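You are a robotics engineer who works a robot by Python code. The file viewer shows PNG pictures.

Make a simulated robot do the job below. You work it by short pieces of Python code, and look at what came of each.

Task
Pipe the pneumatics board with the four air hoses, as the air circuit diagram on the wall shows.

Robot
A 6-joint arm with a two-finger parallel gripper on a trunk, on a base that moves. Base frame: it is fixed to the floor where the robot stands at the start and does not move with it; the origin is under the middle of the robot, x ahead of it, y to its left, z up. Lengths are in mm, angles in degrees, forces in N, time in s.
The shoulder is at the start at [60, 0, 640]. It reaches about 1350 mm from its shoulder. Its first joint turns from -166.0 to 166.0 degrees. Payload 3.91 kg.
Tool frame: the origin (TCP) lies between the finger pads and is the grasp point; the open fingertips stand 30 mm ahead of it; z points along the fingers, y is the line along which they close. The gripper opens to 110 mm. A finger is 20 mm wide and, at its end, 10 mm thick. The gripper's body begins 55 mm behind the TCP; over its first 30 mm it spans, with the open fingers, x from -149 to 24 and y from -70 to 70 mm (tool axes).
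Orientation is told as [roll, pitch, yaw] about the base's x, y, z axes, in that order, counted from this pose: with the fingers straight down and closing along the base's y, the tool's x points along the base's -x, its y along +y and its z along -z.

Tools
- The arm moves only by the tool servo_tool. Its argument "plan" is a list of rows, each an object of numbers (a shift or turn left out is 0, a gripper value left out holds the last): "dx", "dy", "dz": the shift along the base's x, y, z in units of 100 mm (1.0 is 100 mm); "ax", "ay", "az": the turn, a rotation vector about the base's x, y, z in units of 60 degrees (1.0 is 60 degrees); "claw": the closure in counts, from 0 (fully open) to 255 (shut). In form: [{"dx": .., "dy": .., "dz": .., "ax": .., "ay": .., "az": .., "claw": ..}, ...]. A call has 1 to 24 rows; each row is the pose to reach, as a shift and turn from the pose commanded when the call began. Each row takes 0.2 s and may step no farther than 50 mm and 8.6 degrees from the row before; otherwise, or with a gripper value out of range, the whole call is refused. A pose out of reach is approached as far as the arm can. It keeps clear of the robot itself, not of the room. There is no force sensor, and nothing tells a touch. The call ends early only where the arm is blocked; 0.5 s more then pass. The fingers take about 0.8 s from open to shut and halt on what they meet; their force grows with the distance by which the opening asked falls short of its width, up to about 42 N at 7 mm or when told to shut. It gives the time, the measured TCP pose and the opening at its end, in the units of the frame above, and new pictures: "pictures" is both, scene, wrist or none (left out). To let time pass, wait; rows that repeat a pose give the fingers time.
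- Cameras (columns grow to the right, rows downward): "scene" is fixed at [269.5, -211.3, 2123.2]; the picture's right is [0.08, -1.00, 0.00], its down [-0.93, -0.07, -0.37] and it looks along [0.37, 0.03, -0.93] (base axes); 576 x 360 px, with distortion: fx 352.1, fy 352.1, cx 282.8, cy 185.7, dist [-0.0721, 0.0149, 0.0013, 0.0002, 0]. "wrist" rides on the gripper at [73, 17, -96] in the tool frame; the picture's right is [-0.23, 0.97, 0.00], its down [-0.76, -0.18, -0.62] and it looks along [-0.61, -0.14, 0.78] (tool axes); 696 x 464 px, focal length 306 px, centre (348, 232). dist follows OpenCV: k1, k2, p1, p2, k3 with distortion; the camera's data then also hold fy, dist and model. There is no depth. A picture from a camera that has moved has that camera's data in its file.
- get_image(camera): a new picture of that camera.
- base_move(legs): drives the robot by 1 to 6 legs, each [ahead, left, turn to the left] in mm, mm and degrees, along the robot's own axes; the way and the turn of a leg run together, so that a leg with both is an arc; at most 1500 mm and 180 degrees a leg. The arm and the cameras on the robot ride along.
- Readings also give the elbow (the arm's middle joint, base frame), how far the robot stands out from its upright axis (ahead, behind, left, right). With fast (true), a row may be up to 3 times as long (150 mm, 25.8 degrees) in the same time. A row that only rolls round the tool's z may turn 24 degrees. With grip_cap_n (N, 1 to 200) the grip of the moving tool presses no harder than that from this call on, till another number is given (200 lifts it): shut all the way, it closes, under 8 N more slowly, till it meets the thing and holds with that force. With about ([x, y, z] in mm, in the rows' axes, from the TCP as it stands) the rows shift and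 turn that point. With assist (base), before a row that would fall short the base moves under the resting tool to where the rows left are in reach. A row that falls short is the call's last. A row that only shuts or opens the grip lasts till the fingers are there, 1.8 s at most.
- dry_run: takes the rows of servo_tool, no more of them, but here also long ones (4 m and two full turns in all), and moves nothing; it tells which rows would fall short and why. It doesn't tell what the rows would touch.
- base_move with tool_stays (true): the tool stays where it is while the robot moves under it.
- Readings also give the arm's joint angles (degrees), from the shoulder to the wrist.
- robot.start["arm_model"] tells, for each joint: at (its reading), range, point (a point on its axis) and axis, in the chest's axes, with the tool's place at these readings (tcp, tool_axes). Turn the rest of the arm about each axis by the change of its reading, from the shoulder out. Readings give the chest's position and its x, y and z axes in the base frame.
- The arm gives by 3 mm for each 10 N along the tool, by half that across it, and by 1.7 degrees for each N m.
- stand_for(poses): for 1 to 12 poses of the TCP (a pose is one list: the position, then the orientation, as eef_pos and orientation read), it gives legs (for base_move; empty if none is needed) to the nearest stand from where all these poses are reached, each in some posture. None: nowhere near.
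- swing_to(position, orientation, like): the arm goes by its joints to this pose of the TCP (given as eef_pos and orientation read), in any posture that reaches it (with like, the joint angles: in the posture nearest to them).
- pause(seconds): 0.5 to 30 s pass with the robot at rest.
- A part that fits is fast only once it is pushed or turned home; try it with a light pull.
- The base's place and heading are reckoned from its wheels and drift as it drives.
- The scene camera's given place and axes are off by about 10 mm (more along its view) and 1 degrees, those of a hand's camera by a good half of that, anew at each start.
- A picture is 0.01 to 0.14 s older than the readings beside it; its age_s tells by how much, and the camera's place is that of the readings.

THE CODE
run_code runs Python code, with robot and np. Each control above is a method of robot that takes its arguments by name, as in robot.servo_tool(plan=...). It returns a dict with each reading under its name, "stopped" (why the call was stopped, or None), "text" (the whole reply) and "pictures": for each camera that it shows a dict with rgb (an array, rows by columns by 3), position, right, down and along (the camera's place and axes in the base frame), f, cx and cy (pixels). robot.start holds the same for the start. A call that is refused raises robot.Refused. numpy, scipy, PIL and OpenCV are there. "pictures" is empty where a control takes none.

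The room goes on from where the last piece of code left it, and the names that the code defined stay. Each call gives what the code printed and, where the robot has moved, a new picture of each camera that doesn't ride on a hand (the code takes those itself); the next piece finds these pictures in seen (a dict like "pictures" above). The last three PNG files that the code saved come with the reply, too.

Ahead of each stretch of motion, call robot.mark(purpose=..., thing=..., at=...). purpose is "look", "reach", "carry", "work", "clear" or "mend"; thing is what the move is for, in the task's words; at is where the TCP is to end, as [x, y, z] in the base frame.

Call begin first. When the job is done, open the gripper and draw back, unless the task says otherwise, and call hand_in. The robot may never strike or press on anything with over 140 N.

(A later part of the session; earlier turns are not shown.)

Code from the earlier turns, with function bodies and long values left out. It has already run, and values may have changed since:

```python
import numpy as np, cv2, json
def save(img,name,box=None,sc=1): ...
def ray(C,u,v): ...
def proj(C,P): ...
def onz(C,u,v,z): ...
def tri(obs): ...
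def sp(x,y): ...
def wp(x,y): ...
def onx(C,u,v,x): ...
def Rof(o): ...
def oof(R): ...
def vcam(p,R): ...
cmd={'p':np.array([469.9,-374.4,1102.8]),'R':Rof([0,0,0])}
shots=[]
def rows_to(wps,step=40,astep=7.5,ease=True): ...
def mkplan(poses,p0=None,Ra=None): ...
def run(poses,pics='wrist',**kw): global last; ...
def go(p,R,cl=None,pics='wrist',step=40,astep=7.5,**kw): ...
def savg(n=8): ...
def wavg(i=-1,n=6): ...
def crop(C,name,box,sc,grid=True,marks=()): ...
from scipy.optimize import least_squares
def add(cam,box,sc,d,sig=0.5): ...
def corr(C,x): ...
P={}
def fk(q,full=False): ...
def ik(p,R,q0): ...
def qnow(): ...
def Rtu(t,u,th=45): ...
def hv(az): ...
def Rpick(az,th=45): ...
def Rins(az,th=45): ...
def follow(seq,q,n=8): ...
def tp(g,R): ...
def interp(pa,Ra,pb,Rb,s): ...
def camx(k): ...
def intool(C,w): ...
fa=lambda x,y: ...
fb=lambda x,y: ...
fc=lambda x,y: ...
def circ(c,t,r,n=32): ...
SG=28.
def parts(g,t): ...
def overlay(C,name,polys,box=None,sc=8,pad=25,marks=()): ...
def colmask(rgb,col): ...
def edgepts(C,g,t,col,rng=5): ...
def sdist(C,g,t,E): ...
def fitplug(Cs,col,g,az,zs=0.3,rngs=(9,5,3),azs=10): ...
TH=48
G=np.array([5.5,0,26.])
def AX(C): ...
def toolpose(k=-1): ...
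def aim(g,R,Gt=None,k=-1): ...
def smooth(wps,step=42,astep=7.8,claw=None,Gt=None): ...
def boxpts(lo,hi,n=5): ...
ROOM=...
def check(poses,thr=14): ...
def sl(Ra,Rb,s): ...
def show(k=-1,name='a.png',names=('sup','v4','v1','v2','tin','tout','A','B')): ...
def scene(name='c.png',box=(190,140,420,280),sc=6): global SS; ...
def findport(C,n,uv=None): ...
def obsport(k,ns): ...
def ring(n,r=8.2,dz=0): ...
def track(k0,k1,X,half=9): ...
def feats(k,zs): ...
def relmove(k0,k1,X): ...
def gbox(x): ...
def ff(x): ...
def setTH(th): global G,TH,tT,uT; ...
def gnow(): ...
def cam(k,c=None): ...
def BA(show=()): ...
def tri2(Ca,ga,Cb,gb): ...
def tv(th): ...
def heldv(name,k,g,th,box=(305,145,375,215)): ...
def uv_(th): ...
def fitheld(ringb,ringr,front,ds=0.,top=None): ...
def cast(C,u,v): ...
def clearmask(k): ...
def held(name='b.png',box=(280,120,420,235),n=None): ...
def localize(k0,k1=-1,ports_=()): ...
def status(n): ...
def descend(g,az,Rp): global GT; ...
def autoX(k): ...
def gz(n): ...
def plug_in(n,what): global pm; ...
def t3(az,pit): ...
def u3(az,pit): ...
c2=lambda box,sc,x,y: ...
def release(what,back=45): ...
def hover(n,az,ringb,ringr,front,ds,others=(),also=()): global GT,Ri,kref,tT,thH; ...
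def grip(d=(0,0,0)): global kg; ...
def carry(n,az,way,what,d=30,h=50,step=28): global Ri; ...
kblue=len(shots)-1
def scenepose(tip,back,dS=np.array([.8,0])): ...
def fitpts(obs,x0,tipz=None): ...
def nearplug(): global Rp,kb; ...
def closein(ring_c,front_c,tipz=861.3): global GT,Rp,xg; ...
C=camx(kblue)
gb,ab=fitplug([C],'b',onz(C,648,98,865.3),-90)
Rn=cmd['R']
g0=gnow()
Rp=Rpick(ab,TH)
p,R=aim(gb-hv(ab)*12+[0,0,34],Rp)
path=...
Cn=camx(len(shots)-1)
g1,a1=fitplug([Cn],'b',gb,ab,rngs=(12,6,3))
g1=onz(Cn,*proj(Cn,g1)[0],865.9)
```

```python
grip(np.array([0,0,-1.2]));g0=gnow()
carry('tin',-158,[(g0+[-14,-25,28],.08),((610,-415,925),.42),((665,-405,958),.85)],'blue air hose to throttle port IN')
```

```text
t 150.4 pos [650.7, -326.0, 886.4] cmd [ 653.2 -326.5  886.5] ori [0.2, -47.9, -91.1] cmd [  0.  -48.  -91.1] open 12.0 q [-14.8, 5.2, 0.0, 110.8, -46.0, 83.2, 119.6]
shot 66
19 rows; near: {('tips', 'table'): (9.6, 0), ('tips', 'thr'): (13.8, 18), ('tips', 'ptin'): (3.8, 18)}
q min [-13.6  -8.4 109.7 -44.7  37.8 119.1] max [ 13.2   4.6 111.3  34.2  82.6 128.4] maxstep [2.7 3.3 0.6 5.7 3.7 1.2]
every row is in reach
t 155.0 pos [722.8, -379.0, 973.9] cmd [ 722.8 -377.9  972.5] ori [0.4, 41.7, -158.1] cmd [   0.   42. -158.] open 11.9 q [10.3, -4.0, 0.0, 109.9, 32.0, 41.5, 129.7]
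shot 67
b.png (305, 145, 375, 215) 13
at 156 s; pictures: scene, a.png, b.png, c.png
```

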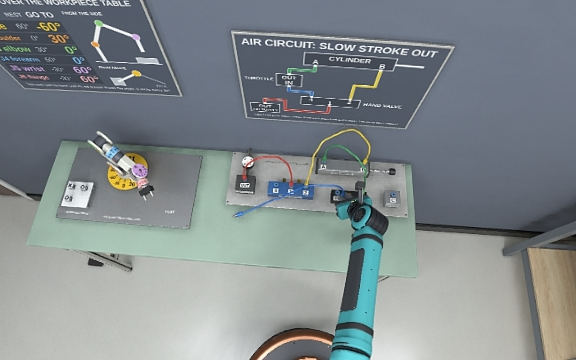

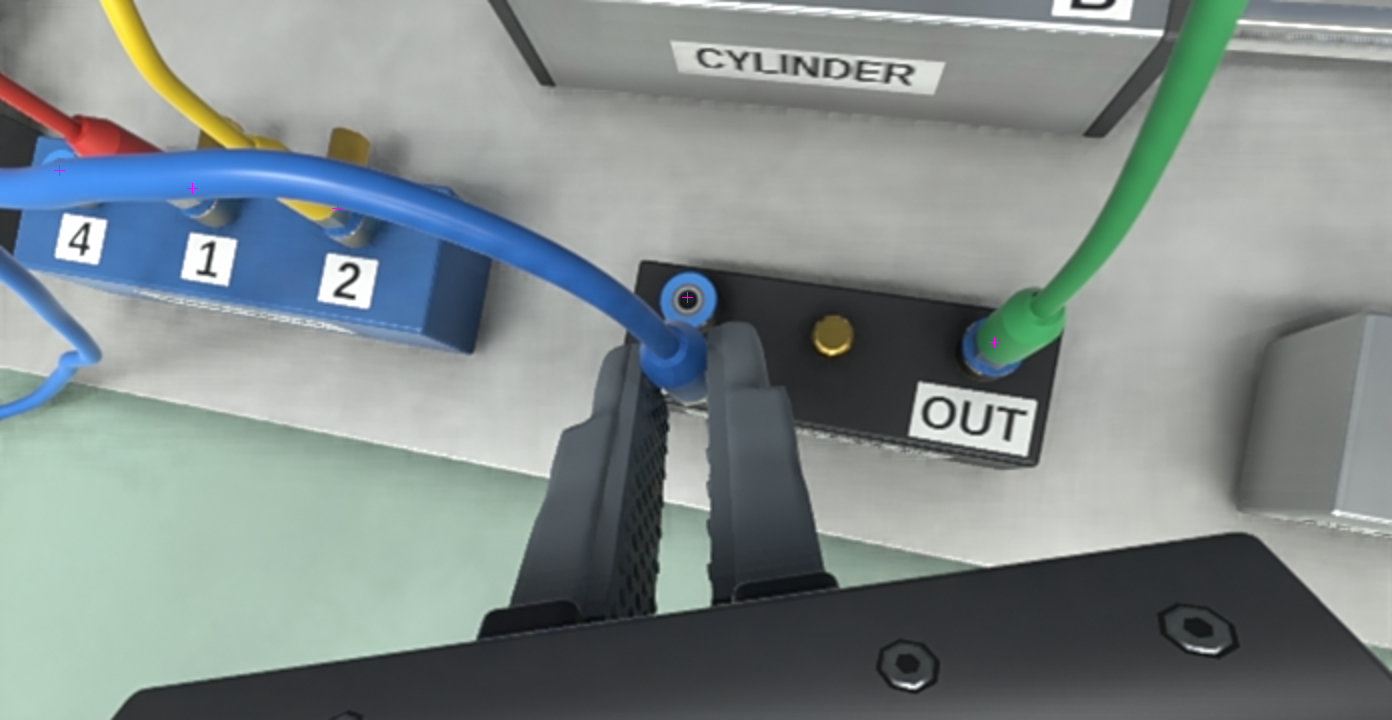

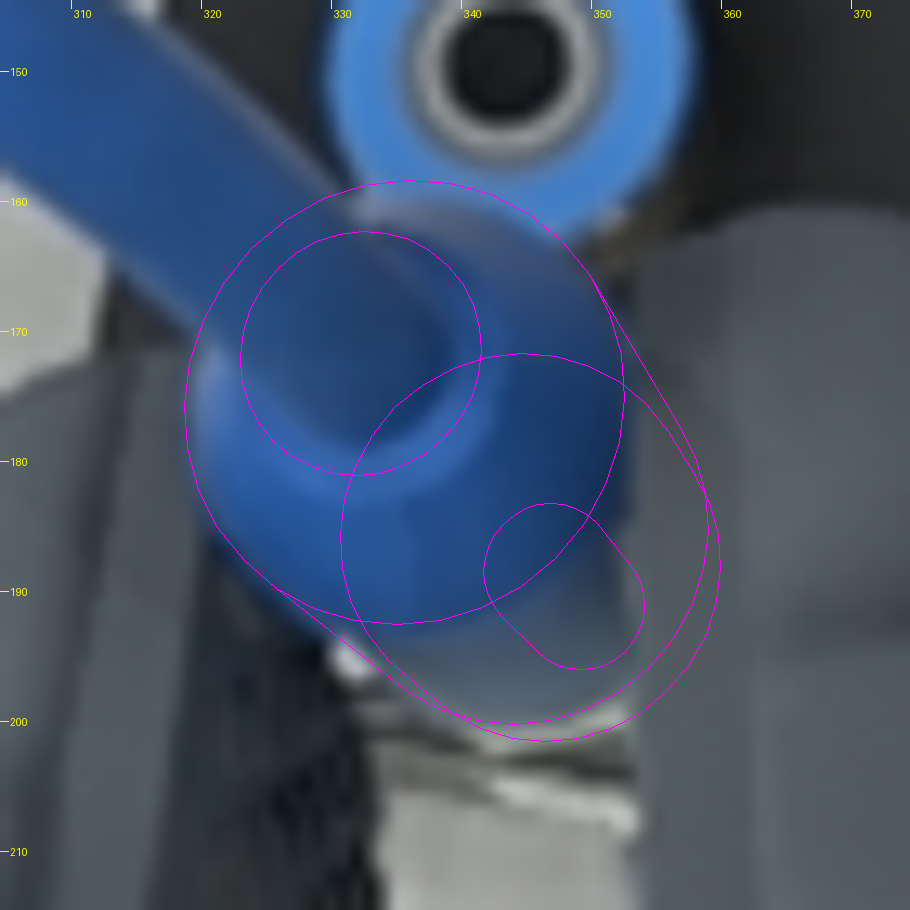

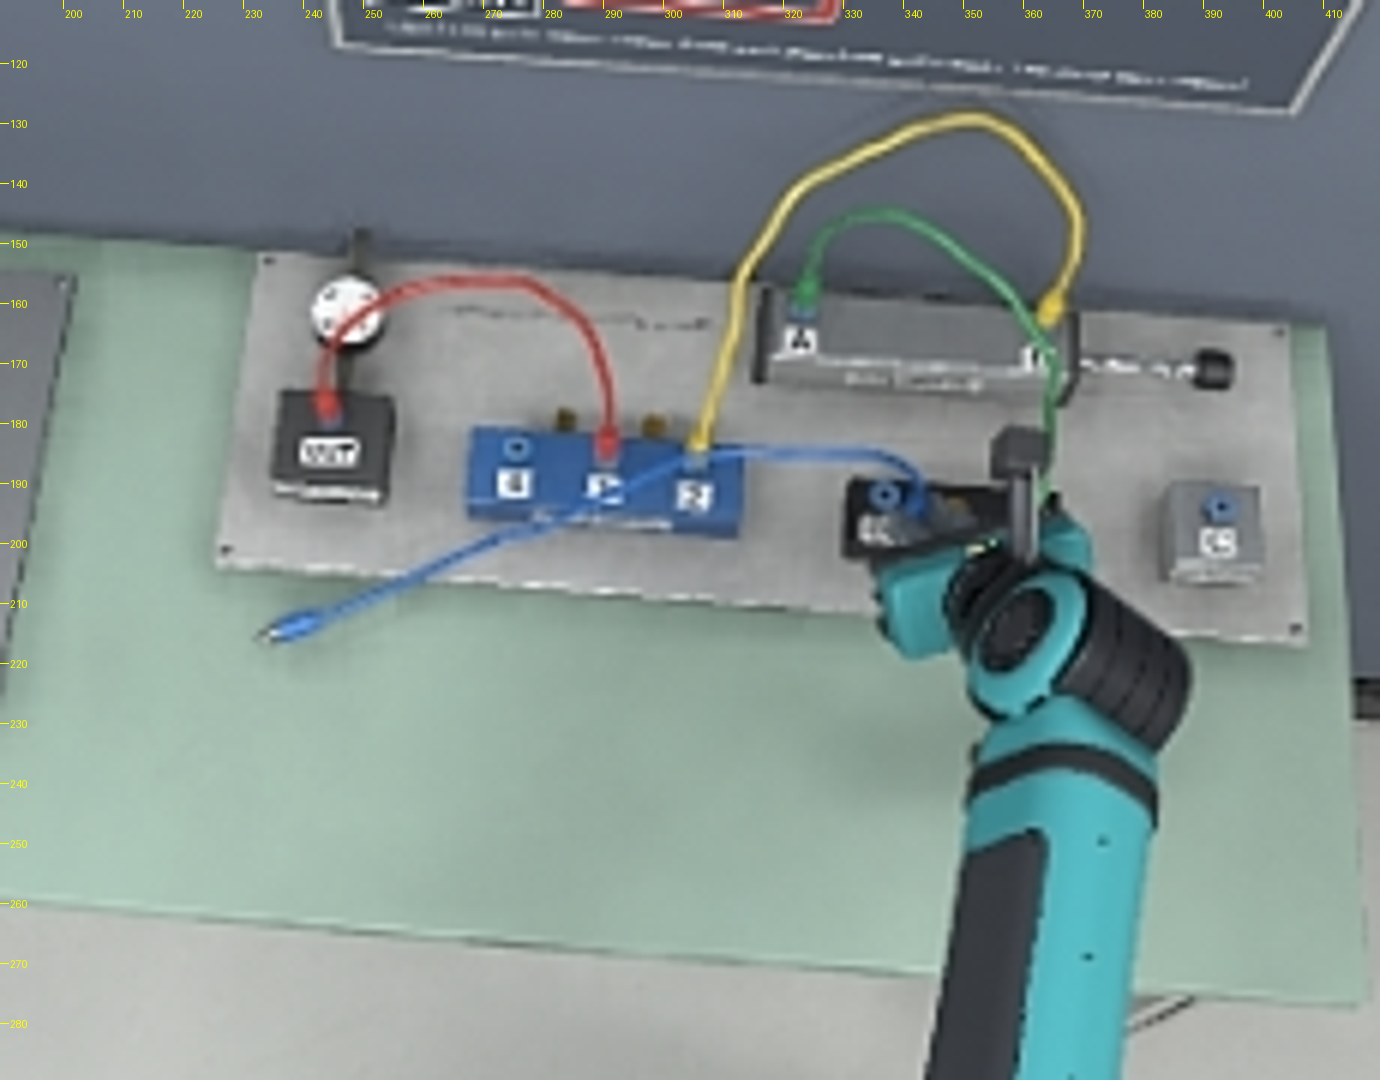

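```python
_cm=clearmask
def clearmask(k):
    m=_cm(k);f=shots[k]['rgb'].astype(float);b=(f[...,2]-f[...,0])/(f.sum(2)+30)>.2
    m[cv2.dilate(b.astype(np.uint8),np.ones((11,11)))>0]=0;return m
hover('tin',-158,183.3,343.3,200.4,2.3)
```

```text
tin pred [343.5 148.2] found [343.45, 149.4] dia mm [6.  6.2]
tin [ 772.  -357.2  907.9] +- [0.6 0.6 0.7] [(1, 0.3), ('S', 0.1), (2, 0.1), (8, 0.0), (29, 0.0), (35, 0.2), (67, 0.0)]
rms 0.51 W [3.38, 0.29, 6.82, -0.14, -0.44, -0.17] B [2.07, -0.21, 0.12] last [0.01, -0.37, -0.1, 0.04, 0.0, 0.0]
held du,th,dy [-0.04, 49.37, -0.02]
5 rows; near: {('tips', 'ptin'): (4.8, 4)}
q min [  8.5  -3.2 108.2  31.4  38.6 129. ] max [ 10.1  -0.4 109.6  32.8  41.4 130.8] maxstep [0.7 1.  1.4 1.2 1.5 1.5]
t 157.4 pos [748.9, -364.0, 959.2] cmd [ 750.6 -364.7  958.6] ori [0.2, 41.2, -158.3] cmd [   0.   41. -158.] open 11.9 q [8.4, -1.4, 0.0, 108.6, 31.0, 39.8, 131.5]
shot 68
G rel port: cam [-2.   0.8 32.2] eef [-1.2  2.3 33.1] cmd [-1.8  0.4 32.4] axis [0.002, -0.002, -1.0]
localize 37 pts, median 0.17 shift [0.02, -0.39, -0.98, -0.02, -0.01, 0.04]
G rel port: cam [-1.7  0.7 33.2] eef [-1.2  2.3 33.1] cmd [-1.8  0.4 32.4] axis [0.001, -0.001, -1.0]
b.png (280, 120, 420, 235) 8
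at 158 s; pictures: scene, b.png, c.png
```

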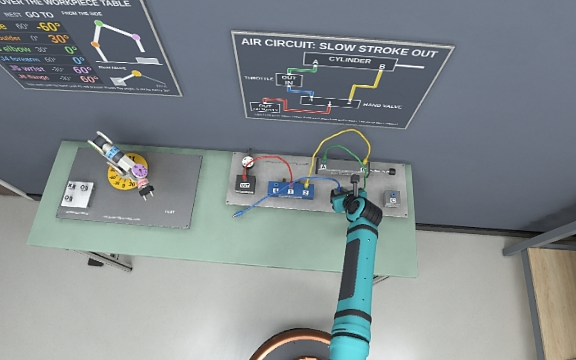

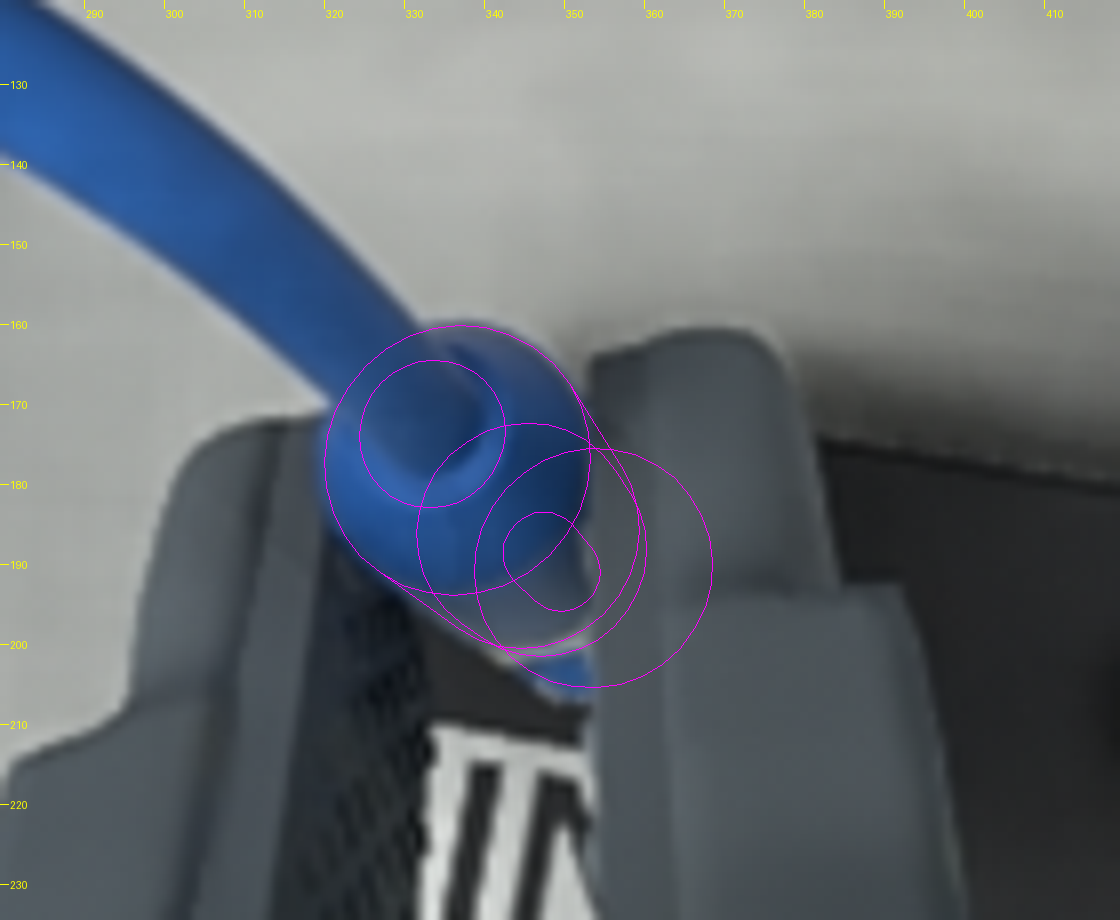

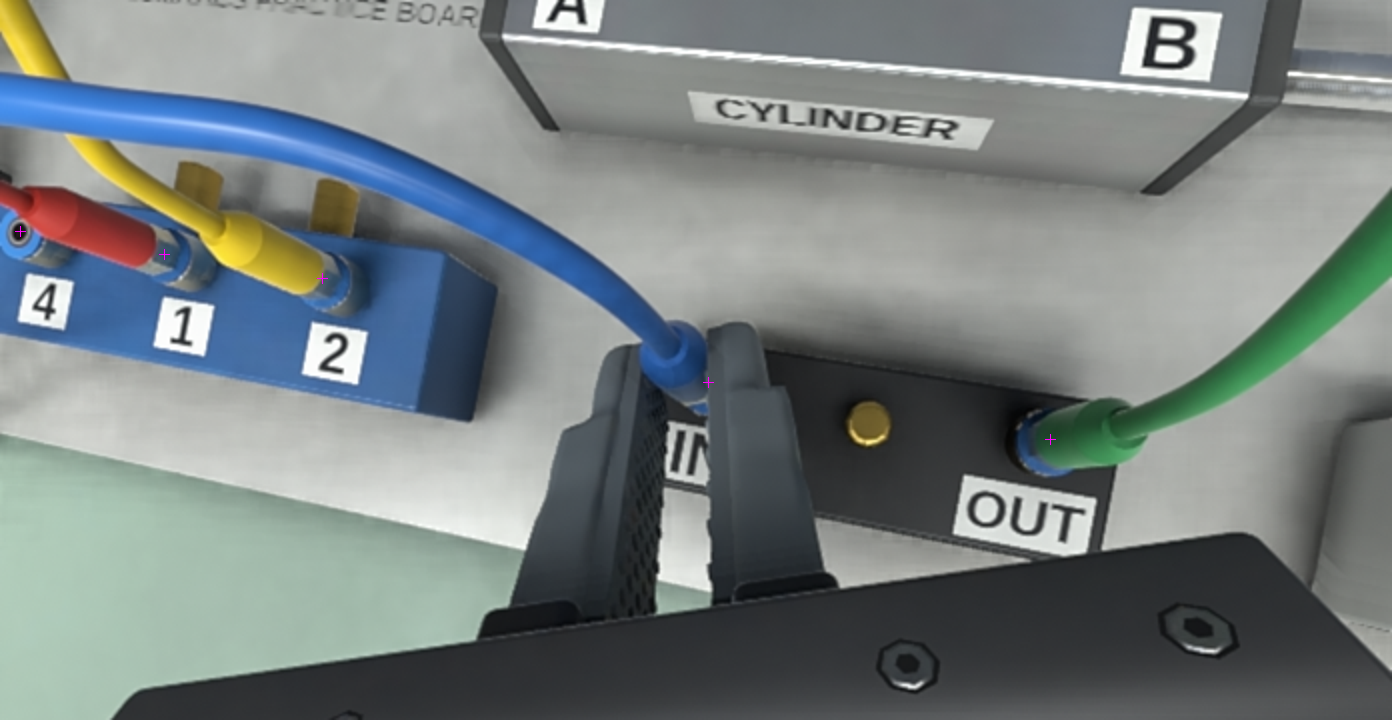

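```python
print(plug_in('tin','blue plug, push home in throttle port IN'))
scene(box=(215,150,345,240),sc=10)
```

```text
t 159.2 pos [751.8, -364.6, 950.3] cmd [ 752.2 -365.4  944.9] ori [0.5, 41.7, -158.2] cmd [   0.   41. -158.] open 11.9 q [8.4, -1.1, 0.0, 109.5, 32.2, 38.3, 130.1]
shot 69
G rel port: cam [ 0.3  1.5 23. ] eef [ 1.9  1.7 24.4] cmd [-0.1 -0.3 18.8] axis [0.011, -0.0, -1.0]
a.png (280, 120, 420, 235) 8
t 160.1 pos [750.5, -365.4, 944.8] cmd [ 752.2 -365.4  934.9] ori [0.3, 42.1, -158.2] cmd [   0.   41. -158.] open 11.9 q [8.5, -0.9, 0.0, 110.0, 33.3, 37.6, 128.9]
shot 70
G rel port: cam [-0.6  1.6 19.4] eef [ 0.7  1.  19. ] cmd [-0.1 -0.3  8.8] axis [0.017, 0.002, -1.0]
69 70 G moved [-0.05, -0.14, -5.49] rot [0.23, -0.14, -0.09] res 2.07
t 160.6 pos [750.4, -365.4, 944.6] cmd [ 752.2 -365.4  932.9] ori [0.3, 42.4, -158.2] cmd [   0.   41. -158.] open 11.9 q [8.5, -0.9, 0.0, 110.2, 33.8, 37.4, 128.5]
shot 71
70 71 G moved [-0.12, -0.02, -0.01] rot [0.4, -0.03, 0.01] res 0.6
G rel port: cam [ 0.2  0.6 18.3] eef [ 0.7  1.  18.9] cmd [-0.1 -0.3  6.8] axis [0.021, 0.005, -1.0]
b.png (280, 120, 420, 235) 8
home at 18.614581940515563
t 161.5 pos [751.8, -364.7, 945.6] cmd [ 752.2 -365.4  947. ] ori [0.2, 41.1, -158.3] cmd [   0.   41. -158.] open 11.9 q [8.4, -0.9, 0.0, 109.5, 31.7, 38.6, 130.5]
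shot 72
71 72 G moved [0.4, 0.13, 0.07] rot [-1.24, 0.13, 0.17] res 1.11
G rel port: cam [ 0.9  0.1 17.5] eef [ 1.7  1.6 19.5] cmd [-0.1 -0.3 20.9] axis [-0.002, -0.004, -1.0]
True
at 161 s; pictures: scene, a.png, b.png, c.png
```

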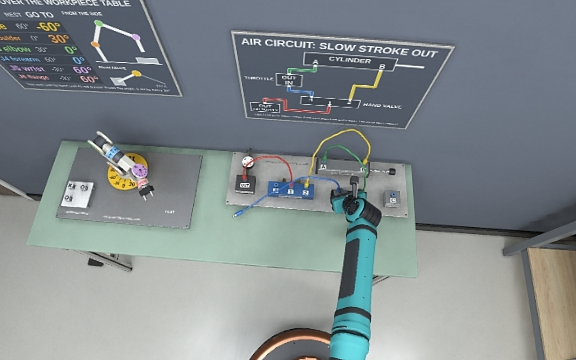

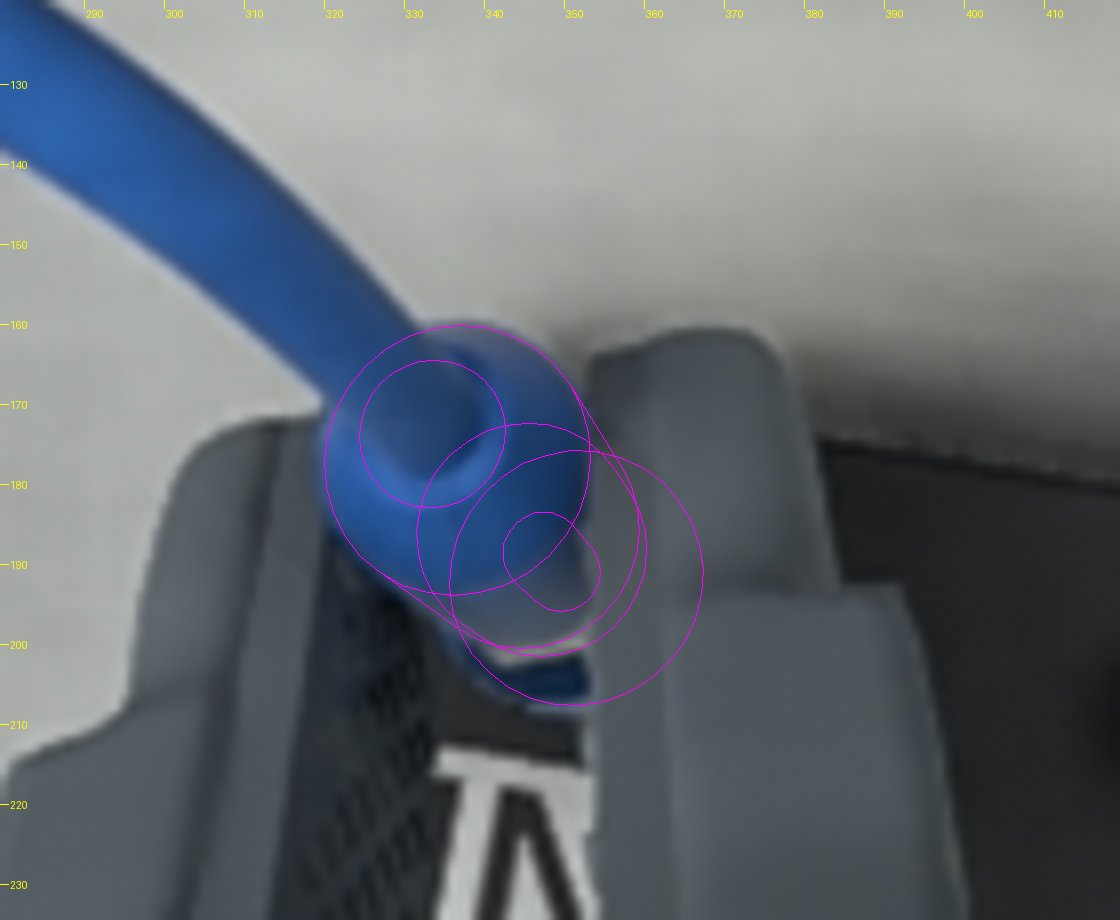

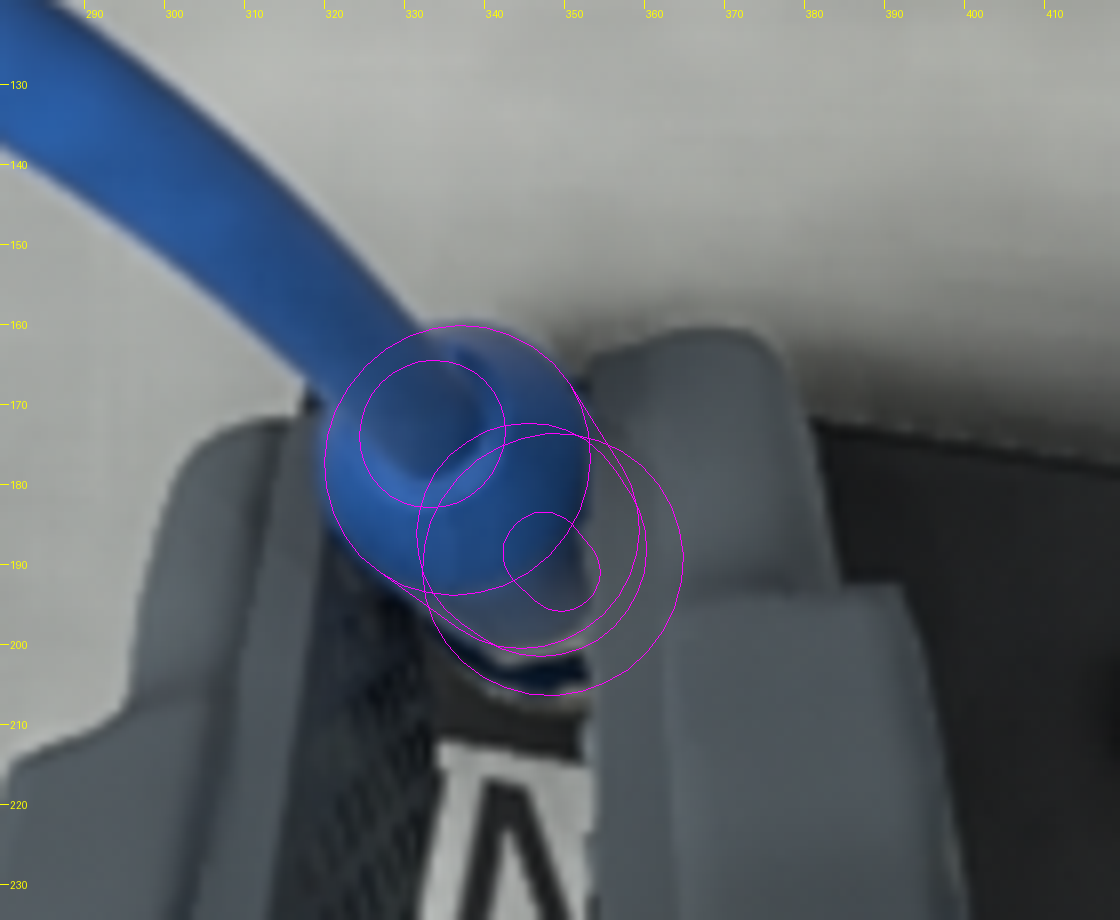

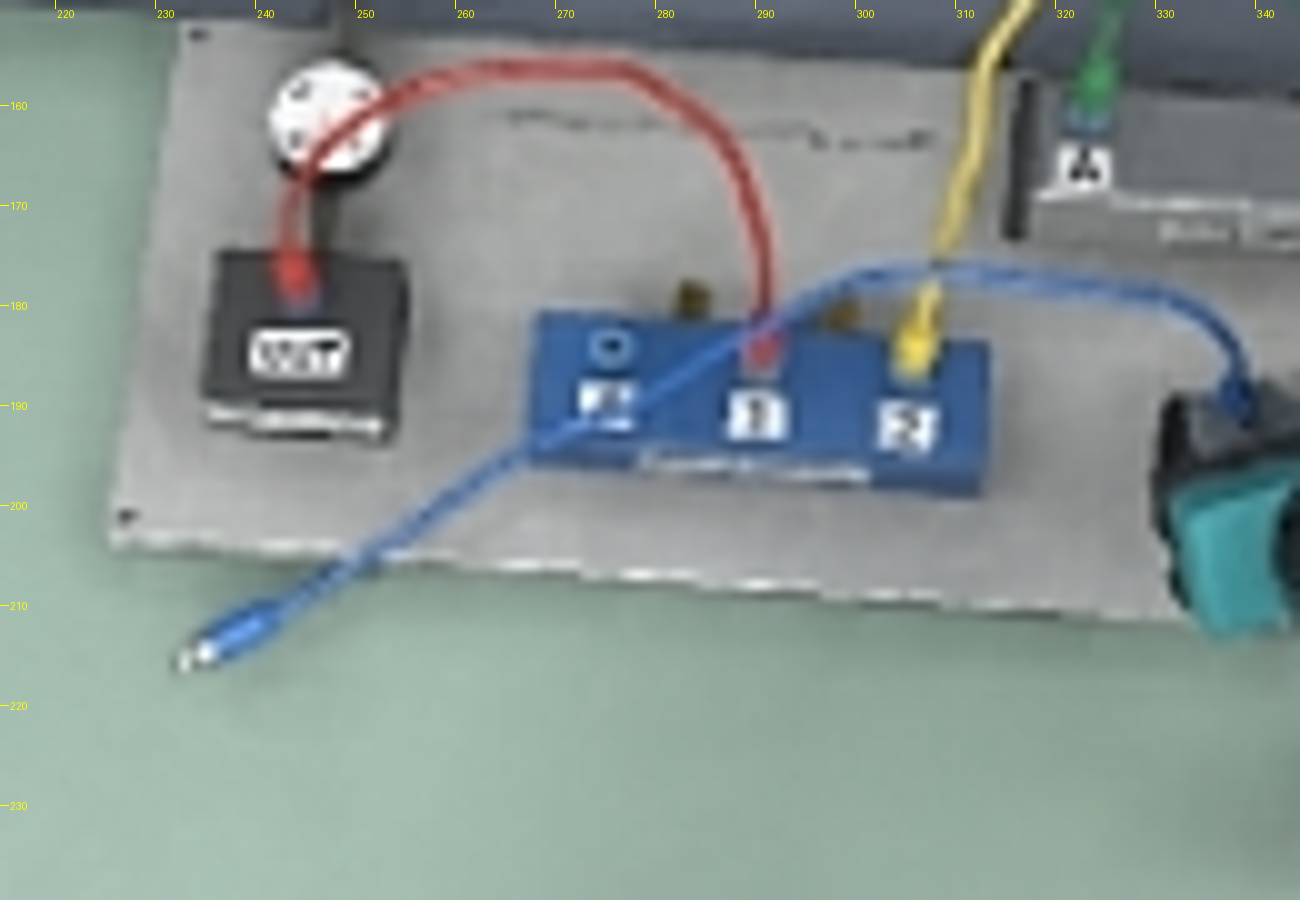

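```python
ROOM['plugtin']=(P['tin']-[7,7,0],P['tin']+[7,7,36])
ROOM['plugredarch']=((770,-190,950),(830,-10,1100))
cS=cam('S');stip,sback=c2((215,150),10,181,662),c2((215,150),10,278,612)
xg=scenepose(stip,sback)
setTH(48);Rp=Rtu(t3(*xg[3:]),u3(*xg[3:]),TH)
release('blue plug in throttle port IN')
Rn=cmd['R'];g0=gnow();zb=-Rn[:,2];pre=xg[:3]-Rp[:,2]*60
path=smooth([(g0+zb*45,Rn),((660,-350,1010),Rpick(-115,-10)),((605,-200,1040),Rpick(-20,12)),((625,-50,1005),Rpick(65,16)),(pre,Rp)],astep=8.4);check(path,thr=20)
check([(tp(xg[:3],Rp),Rp,None)],thr=25)
run(path[:2],pics='none')
robot.mark(purpose='reach',thing='blue air hose, loose plug',at=tp(xg[:3],Rp).tolist())
run(path[2:-8]);wavg();ka=len(shots)-1
overlay(camx(ka),'a.png',parts(xg[:3],t3(*xg[3:])).values(),sc=10,pad=25);show(name='b.png')
```

```text
[669.8  -6.4 870.7 117.1  20.4]
t 162.3 pos [750.4, -364.1, 943.8] cmd [ 752.2 -365.4  944. ] ori [0.2, 40.8, -158.4] cmd [   0.   41. -158.] open 31.9 q [8.3, -0.8, 0.0, 109.5, 31.5, 38.7, 130.8]
37 rows; near: {('tips', 'plugtin'): (-0.1, 0), ('body', 'plugredarch'): (-16.0, 36), ('wrist', 'plugredarch'): (-18.5, 36)}
q min [ -22.9   -6.7   92.4   -6.7   40.6 -105.1] max [ 10.6  11.  109.   32.   83.4 129.9] maxstep [2.2 2.4 2.3 3.5 7.4 9.6]
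1 rows; near: {('body', 'supply'): (22.6, 0), ('body', 'psup'): (23.0, 0), ('body', 'plugsup'): (19.8, 0), ('body', 'plugredarch'): (-3.3, 0), ('wrist', 'plugredarch'): (-17.5, 0), ('fing', 'board'): (18.0, 0), ('tips', 'table'): (6.8, 0), ('tips', 'board'): (13.6, 0)}
q min [-19.5  11.5  97.2  28.2  76.9 254.3] max [-19.5  11.5  97.2  28.2  76.9 254.3] maxstep 
t 163.4 pos [717.6, -375.2, 986.0] cmd [ 718.1 -376.9  984.2] ori [1.0, 38.9, -155.1] cmd [   0.9   39.1 -154.7] open 31.9 q [10.0, -4.0, 0.0, 108.0, 29.0, 45.7, 130.3]
t 170.4 pos [619.6, -57.1, 1037.7] cmd [ 620.8  -58.3 1037.2] ori [0.9, -15.7, 56.3] cmd [  0.3 -15.7  56.4] open 31.9 q [-23.0, -2.0, 0.0, 96.5, 9.7, 72.9, -35.4]
shot 73
a.png (291, 91, 387, 158) 10
at 170 s; pictures: scene, a.png, b.png
```

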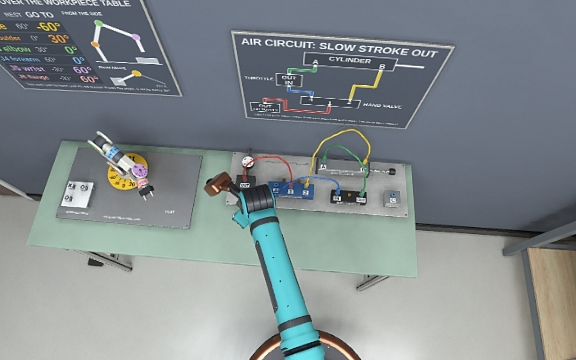

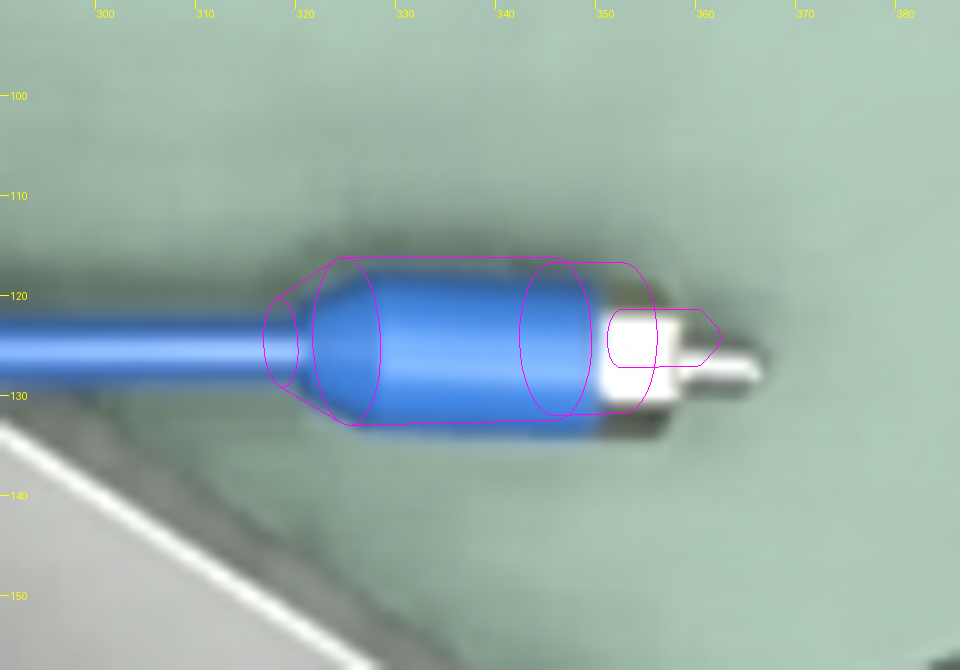

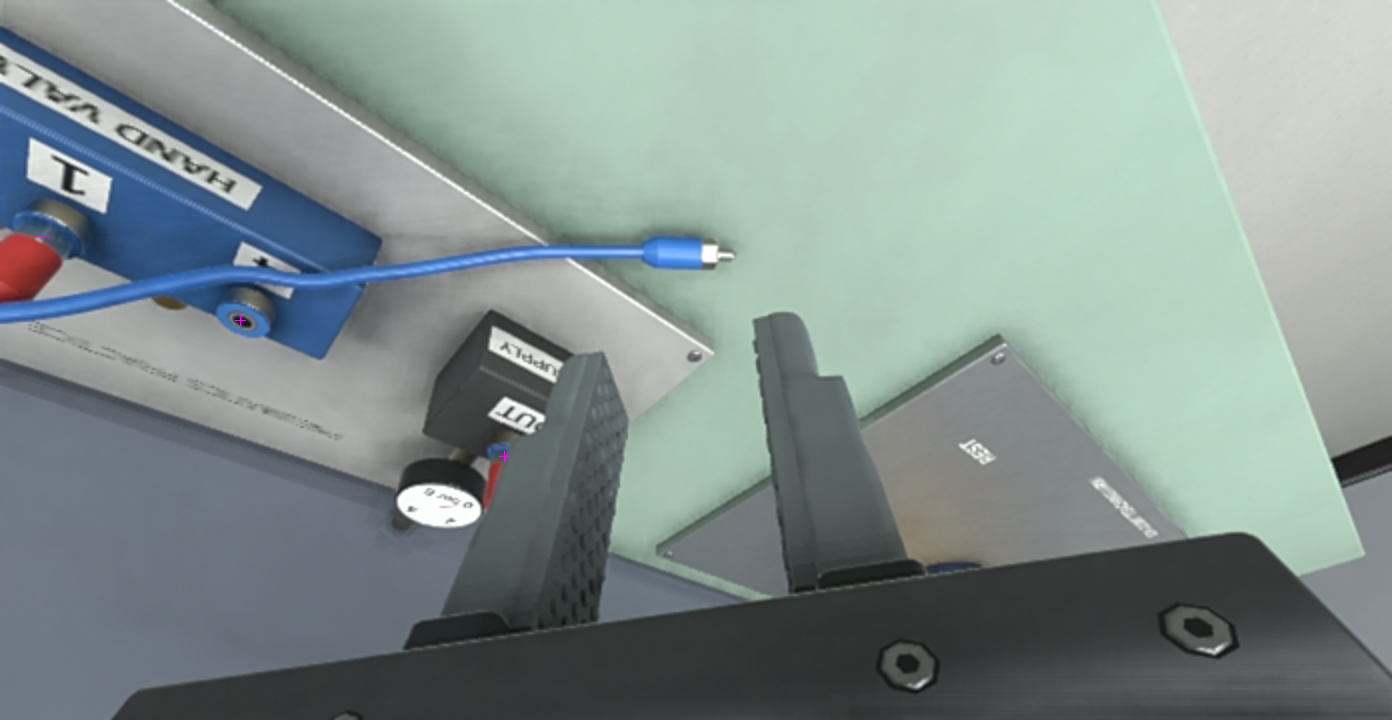

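```python
import inspect
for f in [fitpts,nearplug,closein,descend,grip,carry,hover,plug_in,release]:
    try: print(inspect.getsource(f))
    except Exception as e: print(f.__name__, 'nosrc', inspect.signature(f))
print(xg, ka, len(shots), stip, sback)
status()
```

```text
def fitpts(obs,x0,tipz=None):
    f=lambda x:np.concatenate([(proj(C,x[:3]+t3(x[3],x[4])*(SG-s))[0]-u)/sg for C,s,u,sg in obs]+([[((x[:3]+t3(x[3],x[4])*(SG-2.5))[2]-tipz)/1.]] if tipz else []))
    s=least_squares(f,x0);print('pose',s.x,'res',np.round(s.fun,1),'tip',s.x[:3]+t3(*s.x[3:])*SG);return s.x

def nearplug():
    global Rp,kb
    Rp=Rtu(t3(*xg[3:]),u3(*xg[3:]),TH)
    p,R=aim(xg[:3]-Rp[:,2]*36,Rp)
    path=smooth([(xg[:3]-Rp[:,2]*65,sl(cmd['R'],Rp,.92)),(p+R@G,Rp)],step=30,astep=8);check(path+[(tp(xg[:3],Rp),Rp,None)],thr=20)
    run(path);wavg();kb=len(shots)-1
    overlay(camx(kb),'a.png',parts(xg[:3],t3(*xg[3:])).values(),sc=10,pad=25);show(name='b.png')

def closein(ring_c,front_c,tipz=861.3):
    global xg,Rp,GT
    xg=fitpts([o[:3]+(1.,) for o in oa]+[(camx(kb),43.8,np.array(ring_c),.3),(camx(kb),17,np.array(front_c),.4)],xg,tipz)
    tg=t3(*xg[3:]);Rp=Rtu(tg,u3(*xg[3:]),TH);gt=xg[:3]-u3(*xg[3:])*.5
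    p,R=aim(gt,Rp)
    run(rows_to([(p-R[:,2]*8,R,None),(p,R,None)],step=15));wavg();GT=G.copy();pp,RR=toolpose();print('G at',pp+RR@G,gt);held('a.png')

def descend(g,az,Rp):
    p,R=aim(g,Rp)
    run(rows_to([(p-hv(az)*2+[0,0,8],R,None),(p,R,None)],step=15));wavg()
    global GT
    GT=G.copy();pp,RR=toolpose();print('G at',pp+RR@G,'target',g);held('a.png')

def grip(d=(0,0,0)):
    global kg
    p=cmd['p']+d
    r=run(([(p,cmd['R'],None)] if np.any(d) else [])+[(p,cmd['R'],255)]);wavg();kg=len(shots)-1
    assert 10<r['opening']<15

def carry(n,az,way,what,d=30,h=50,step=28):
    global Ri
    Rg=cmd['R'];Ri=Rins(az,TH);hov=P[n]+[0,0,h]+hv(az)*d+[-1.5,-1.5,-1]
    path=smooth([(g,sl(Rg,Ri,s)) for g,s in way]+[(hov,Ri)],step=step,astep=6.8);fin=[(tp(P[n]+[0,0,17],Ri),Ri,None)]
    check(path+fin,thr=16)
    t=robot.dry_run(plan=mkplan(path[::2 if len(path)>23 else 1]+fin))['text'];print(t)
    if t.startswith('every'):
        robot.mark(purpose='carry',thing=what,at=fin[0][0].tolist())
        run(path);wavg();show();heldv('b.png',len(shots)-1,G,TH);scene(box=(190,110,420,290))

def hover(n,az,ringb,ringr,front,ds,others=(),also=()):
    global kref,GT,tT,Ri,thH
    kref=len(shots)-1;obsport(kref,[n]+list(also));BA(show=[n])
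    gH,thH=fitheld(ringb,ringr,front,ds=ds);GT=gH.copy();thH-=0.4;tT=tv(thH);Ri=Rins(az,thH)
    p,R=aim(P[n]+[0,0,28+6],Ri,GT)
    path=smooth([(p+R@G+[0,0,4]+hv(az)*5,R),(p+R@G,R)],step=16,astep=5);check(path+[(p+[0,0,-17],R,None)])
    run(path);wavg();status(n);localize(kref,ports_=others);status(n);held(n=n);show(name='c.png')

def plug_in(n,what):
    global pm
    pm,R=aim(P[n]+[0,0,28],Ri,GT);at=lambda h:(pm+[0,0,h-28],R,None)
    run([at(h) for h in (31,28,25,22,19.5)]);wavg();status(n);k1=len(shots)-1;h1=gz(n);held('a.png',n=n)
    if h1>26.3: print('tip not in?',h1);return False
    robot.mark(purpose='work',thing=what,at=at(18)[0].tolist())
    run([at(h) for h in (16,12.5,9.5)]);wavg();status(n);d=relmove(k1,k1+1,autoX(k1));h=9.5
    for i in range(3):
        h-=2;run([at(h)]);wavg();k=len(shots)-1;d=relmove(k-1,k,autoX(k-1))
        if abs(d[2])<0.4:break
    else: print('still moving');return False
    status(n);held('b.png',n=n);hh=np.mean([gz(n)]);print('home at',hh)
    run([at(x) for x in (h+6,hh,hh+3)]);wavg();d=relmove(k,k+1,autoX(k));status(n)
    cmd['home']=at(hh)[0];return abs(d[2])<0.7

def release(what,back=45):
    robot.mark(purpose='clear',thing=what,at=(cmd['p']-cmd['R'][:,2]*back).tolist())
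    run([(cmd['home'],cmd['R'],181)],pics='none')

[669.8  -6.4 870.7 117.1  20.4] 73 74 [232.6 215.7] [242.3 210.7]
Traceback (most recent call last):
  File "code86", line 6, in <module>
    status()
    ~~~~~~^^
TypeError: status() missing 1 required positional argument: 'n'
at 170 s; pictures: none, as the robot has not moved
```

```python
oa=[(camx(ka),43.8,np.array([322.3,125.5]),.5),(camx(ka),2.5,np.array([364.6,127.0]),.5)]
xg=fitpts(oa+[(cS,1.5,stip+[.8,0],.7),(cS,44,sback+[.8,0],.9)],xg,862.5)
overlay(camx(ka),'a.png',parts(xg[:3],t3(*xg[3:])).values(),sc=10,pad=25);show(name='b.png')
scene(box=(190,110,420,290))
print(SG,G,TH)
```

```text
pose [669.1  -2.1 869.5 118.1  15. ] res [-0.1 -0.  -0.4 -0.2 -1.9  0.2 -1.1  0.2  0.4] tip [656.4  21.8 862.2]
a.png (295, 92, 392, 159) 10
28.0 [ 5.5  0.  26. ] 48
at 170 s; pictures: a.png, b.png, c.png
```

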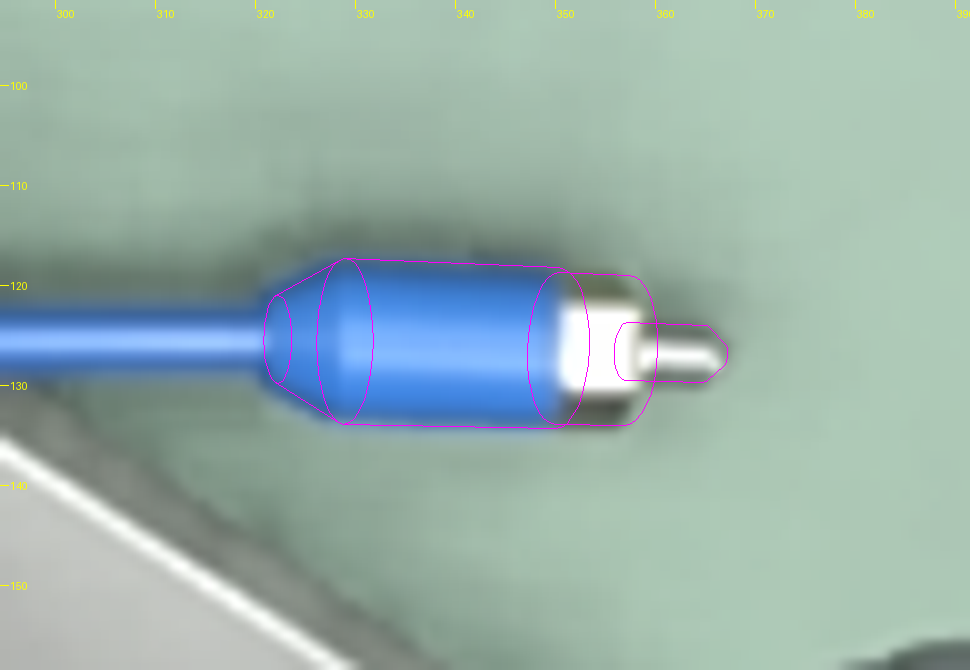

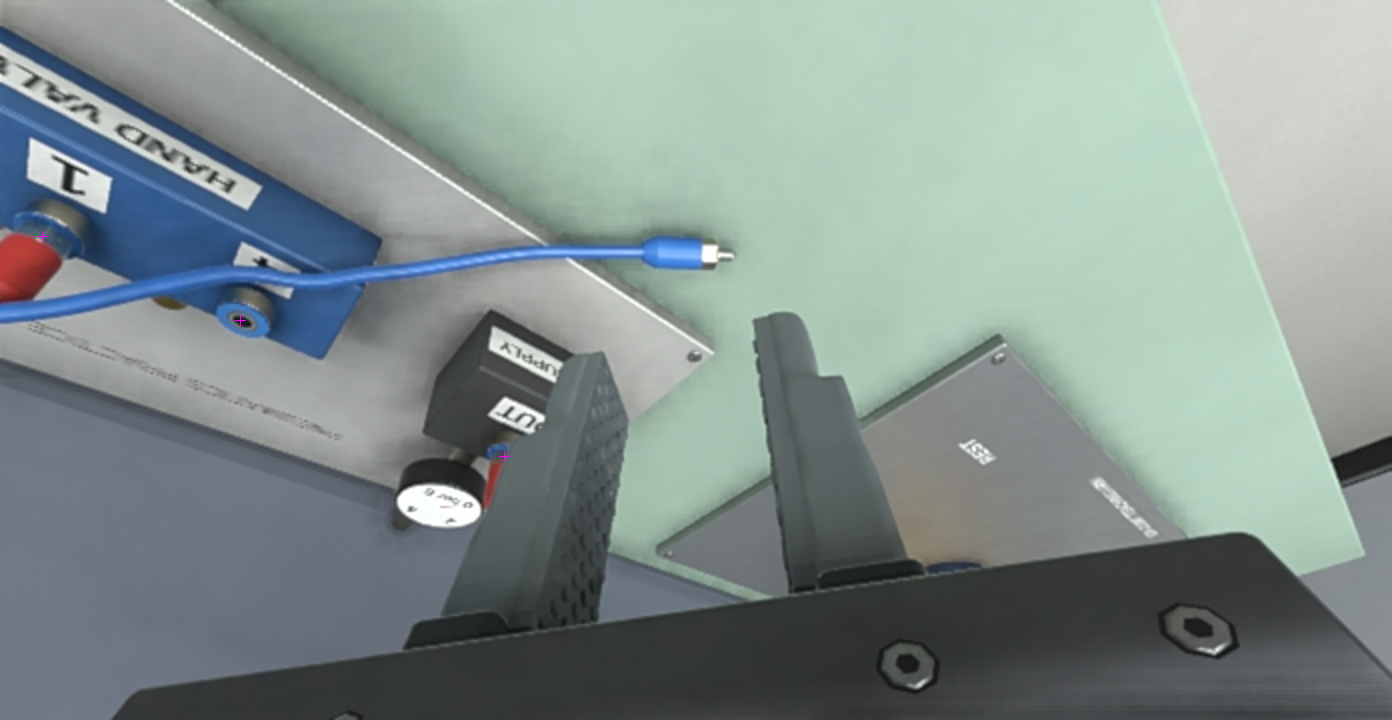

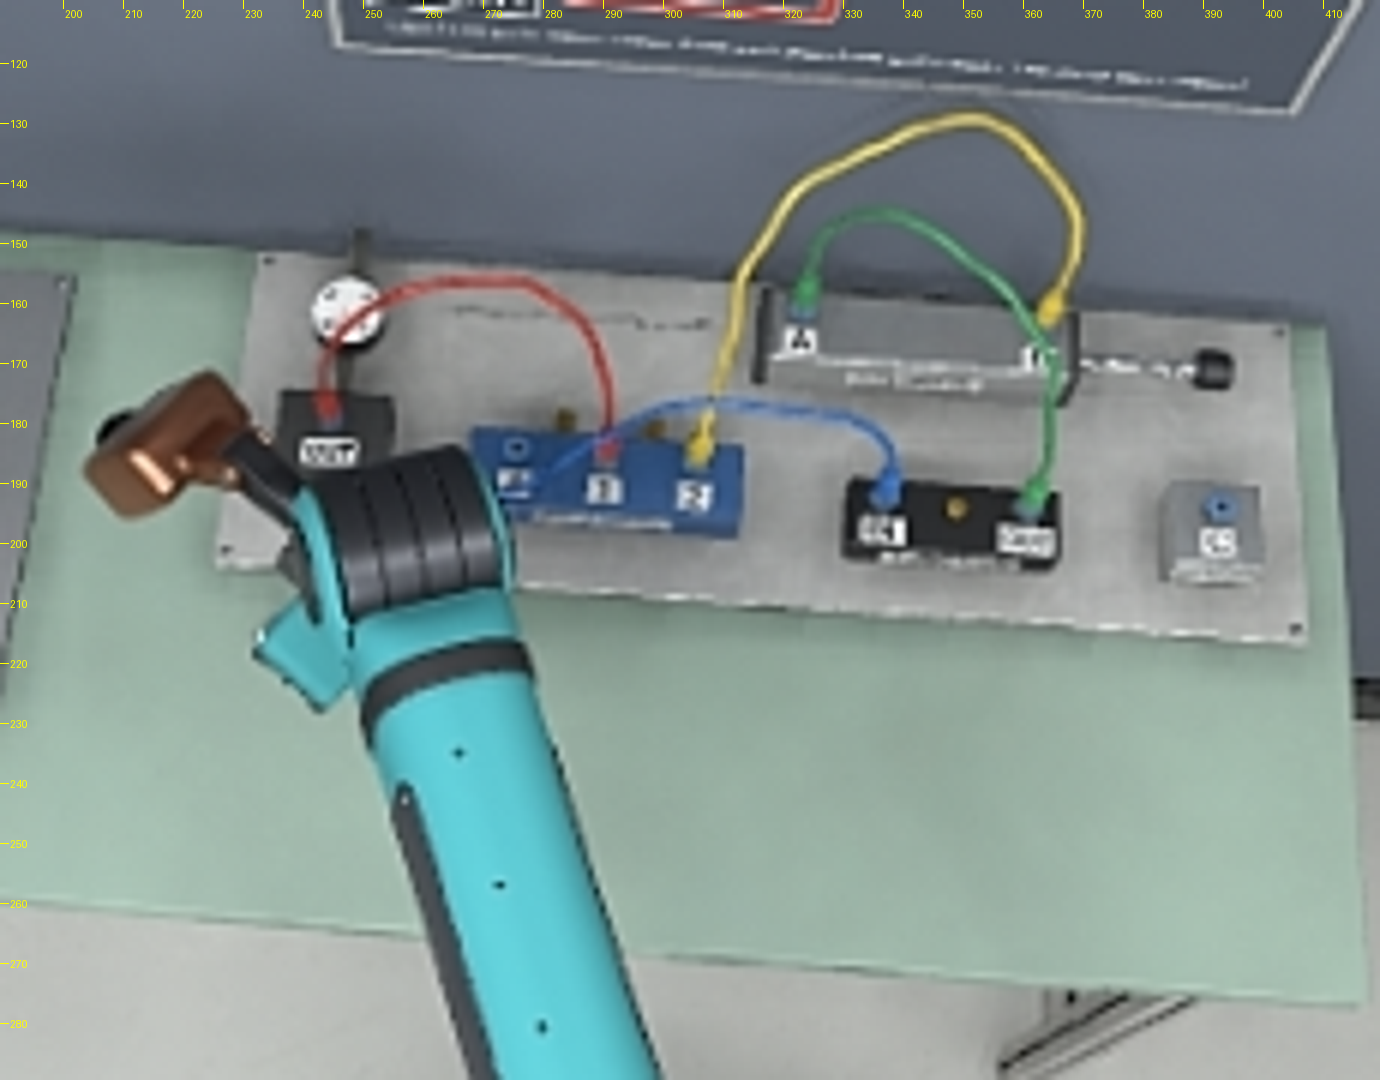

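```python
def fitfix(obs,x0,pitch,z):
    f=lambda x:np.concatenate([(proj(C,np.array([x[0],x[1],z])+t3(x[2],pitch)*(SG-s))[0]-u)/sg for C,s,u,sg in obs])
    s=least_squares(f,[x0[0],x0[1],x0[3]]);print(s.x,np.round(s.fun,1));return np.array([s.x[0],s.x[1],z,s.x[2],pitch])
xf=fitfix(oa,xg,1,866)
overlay(camx(ka),'a.png',parts(xf[:3],t3(*xf[3:])).values(),sc=10,pad=25)
print(camx(ka)['position'])
```

```text
[671.3  -0.7 127.6] [-2.8 -0.1  2.9  0.5]
a.png (295, 92, 393, 159) 10
[ 556.  -121.3 1107.1]
at 170 s; pictures: a.png
```

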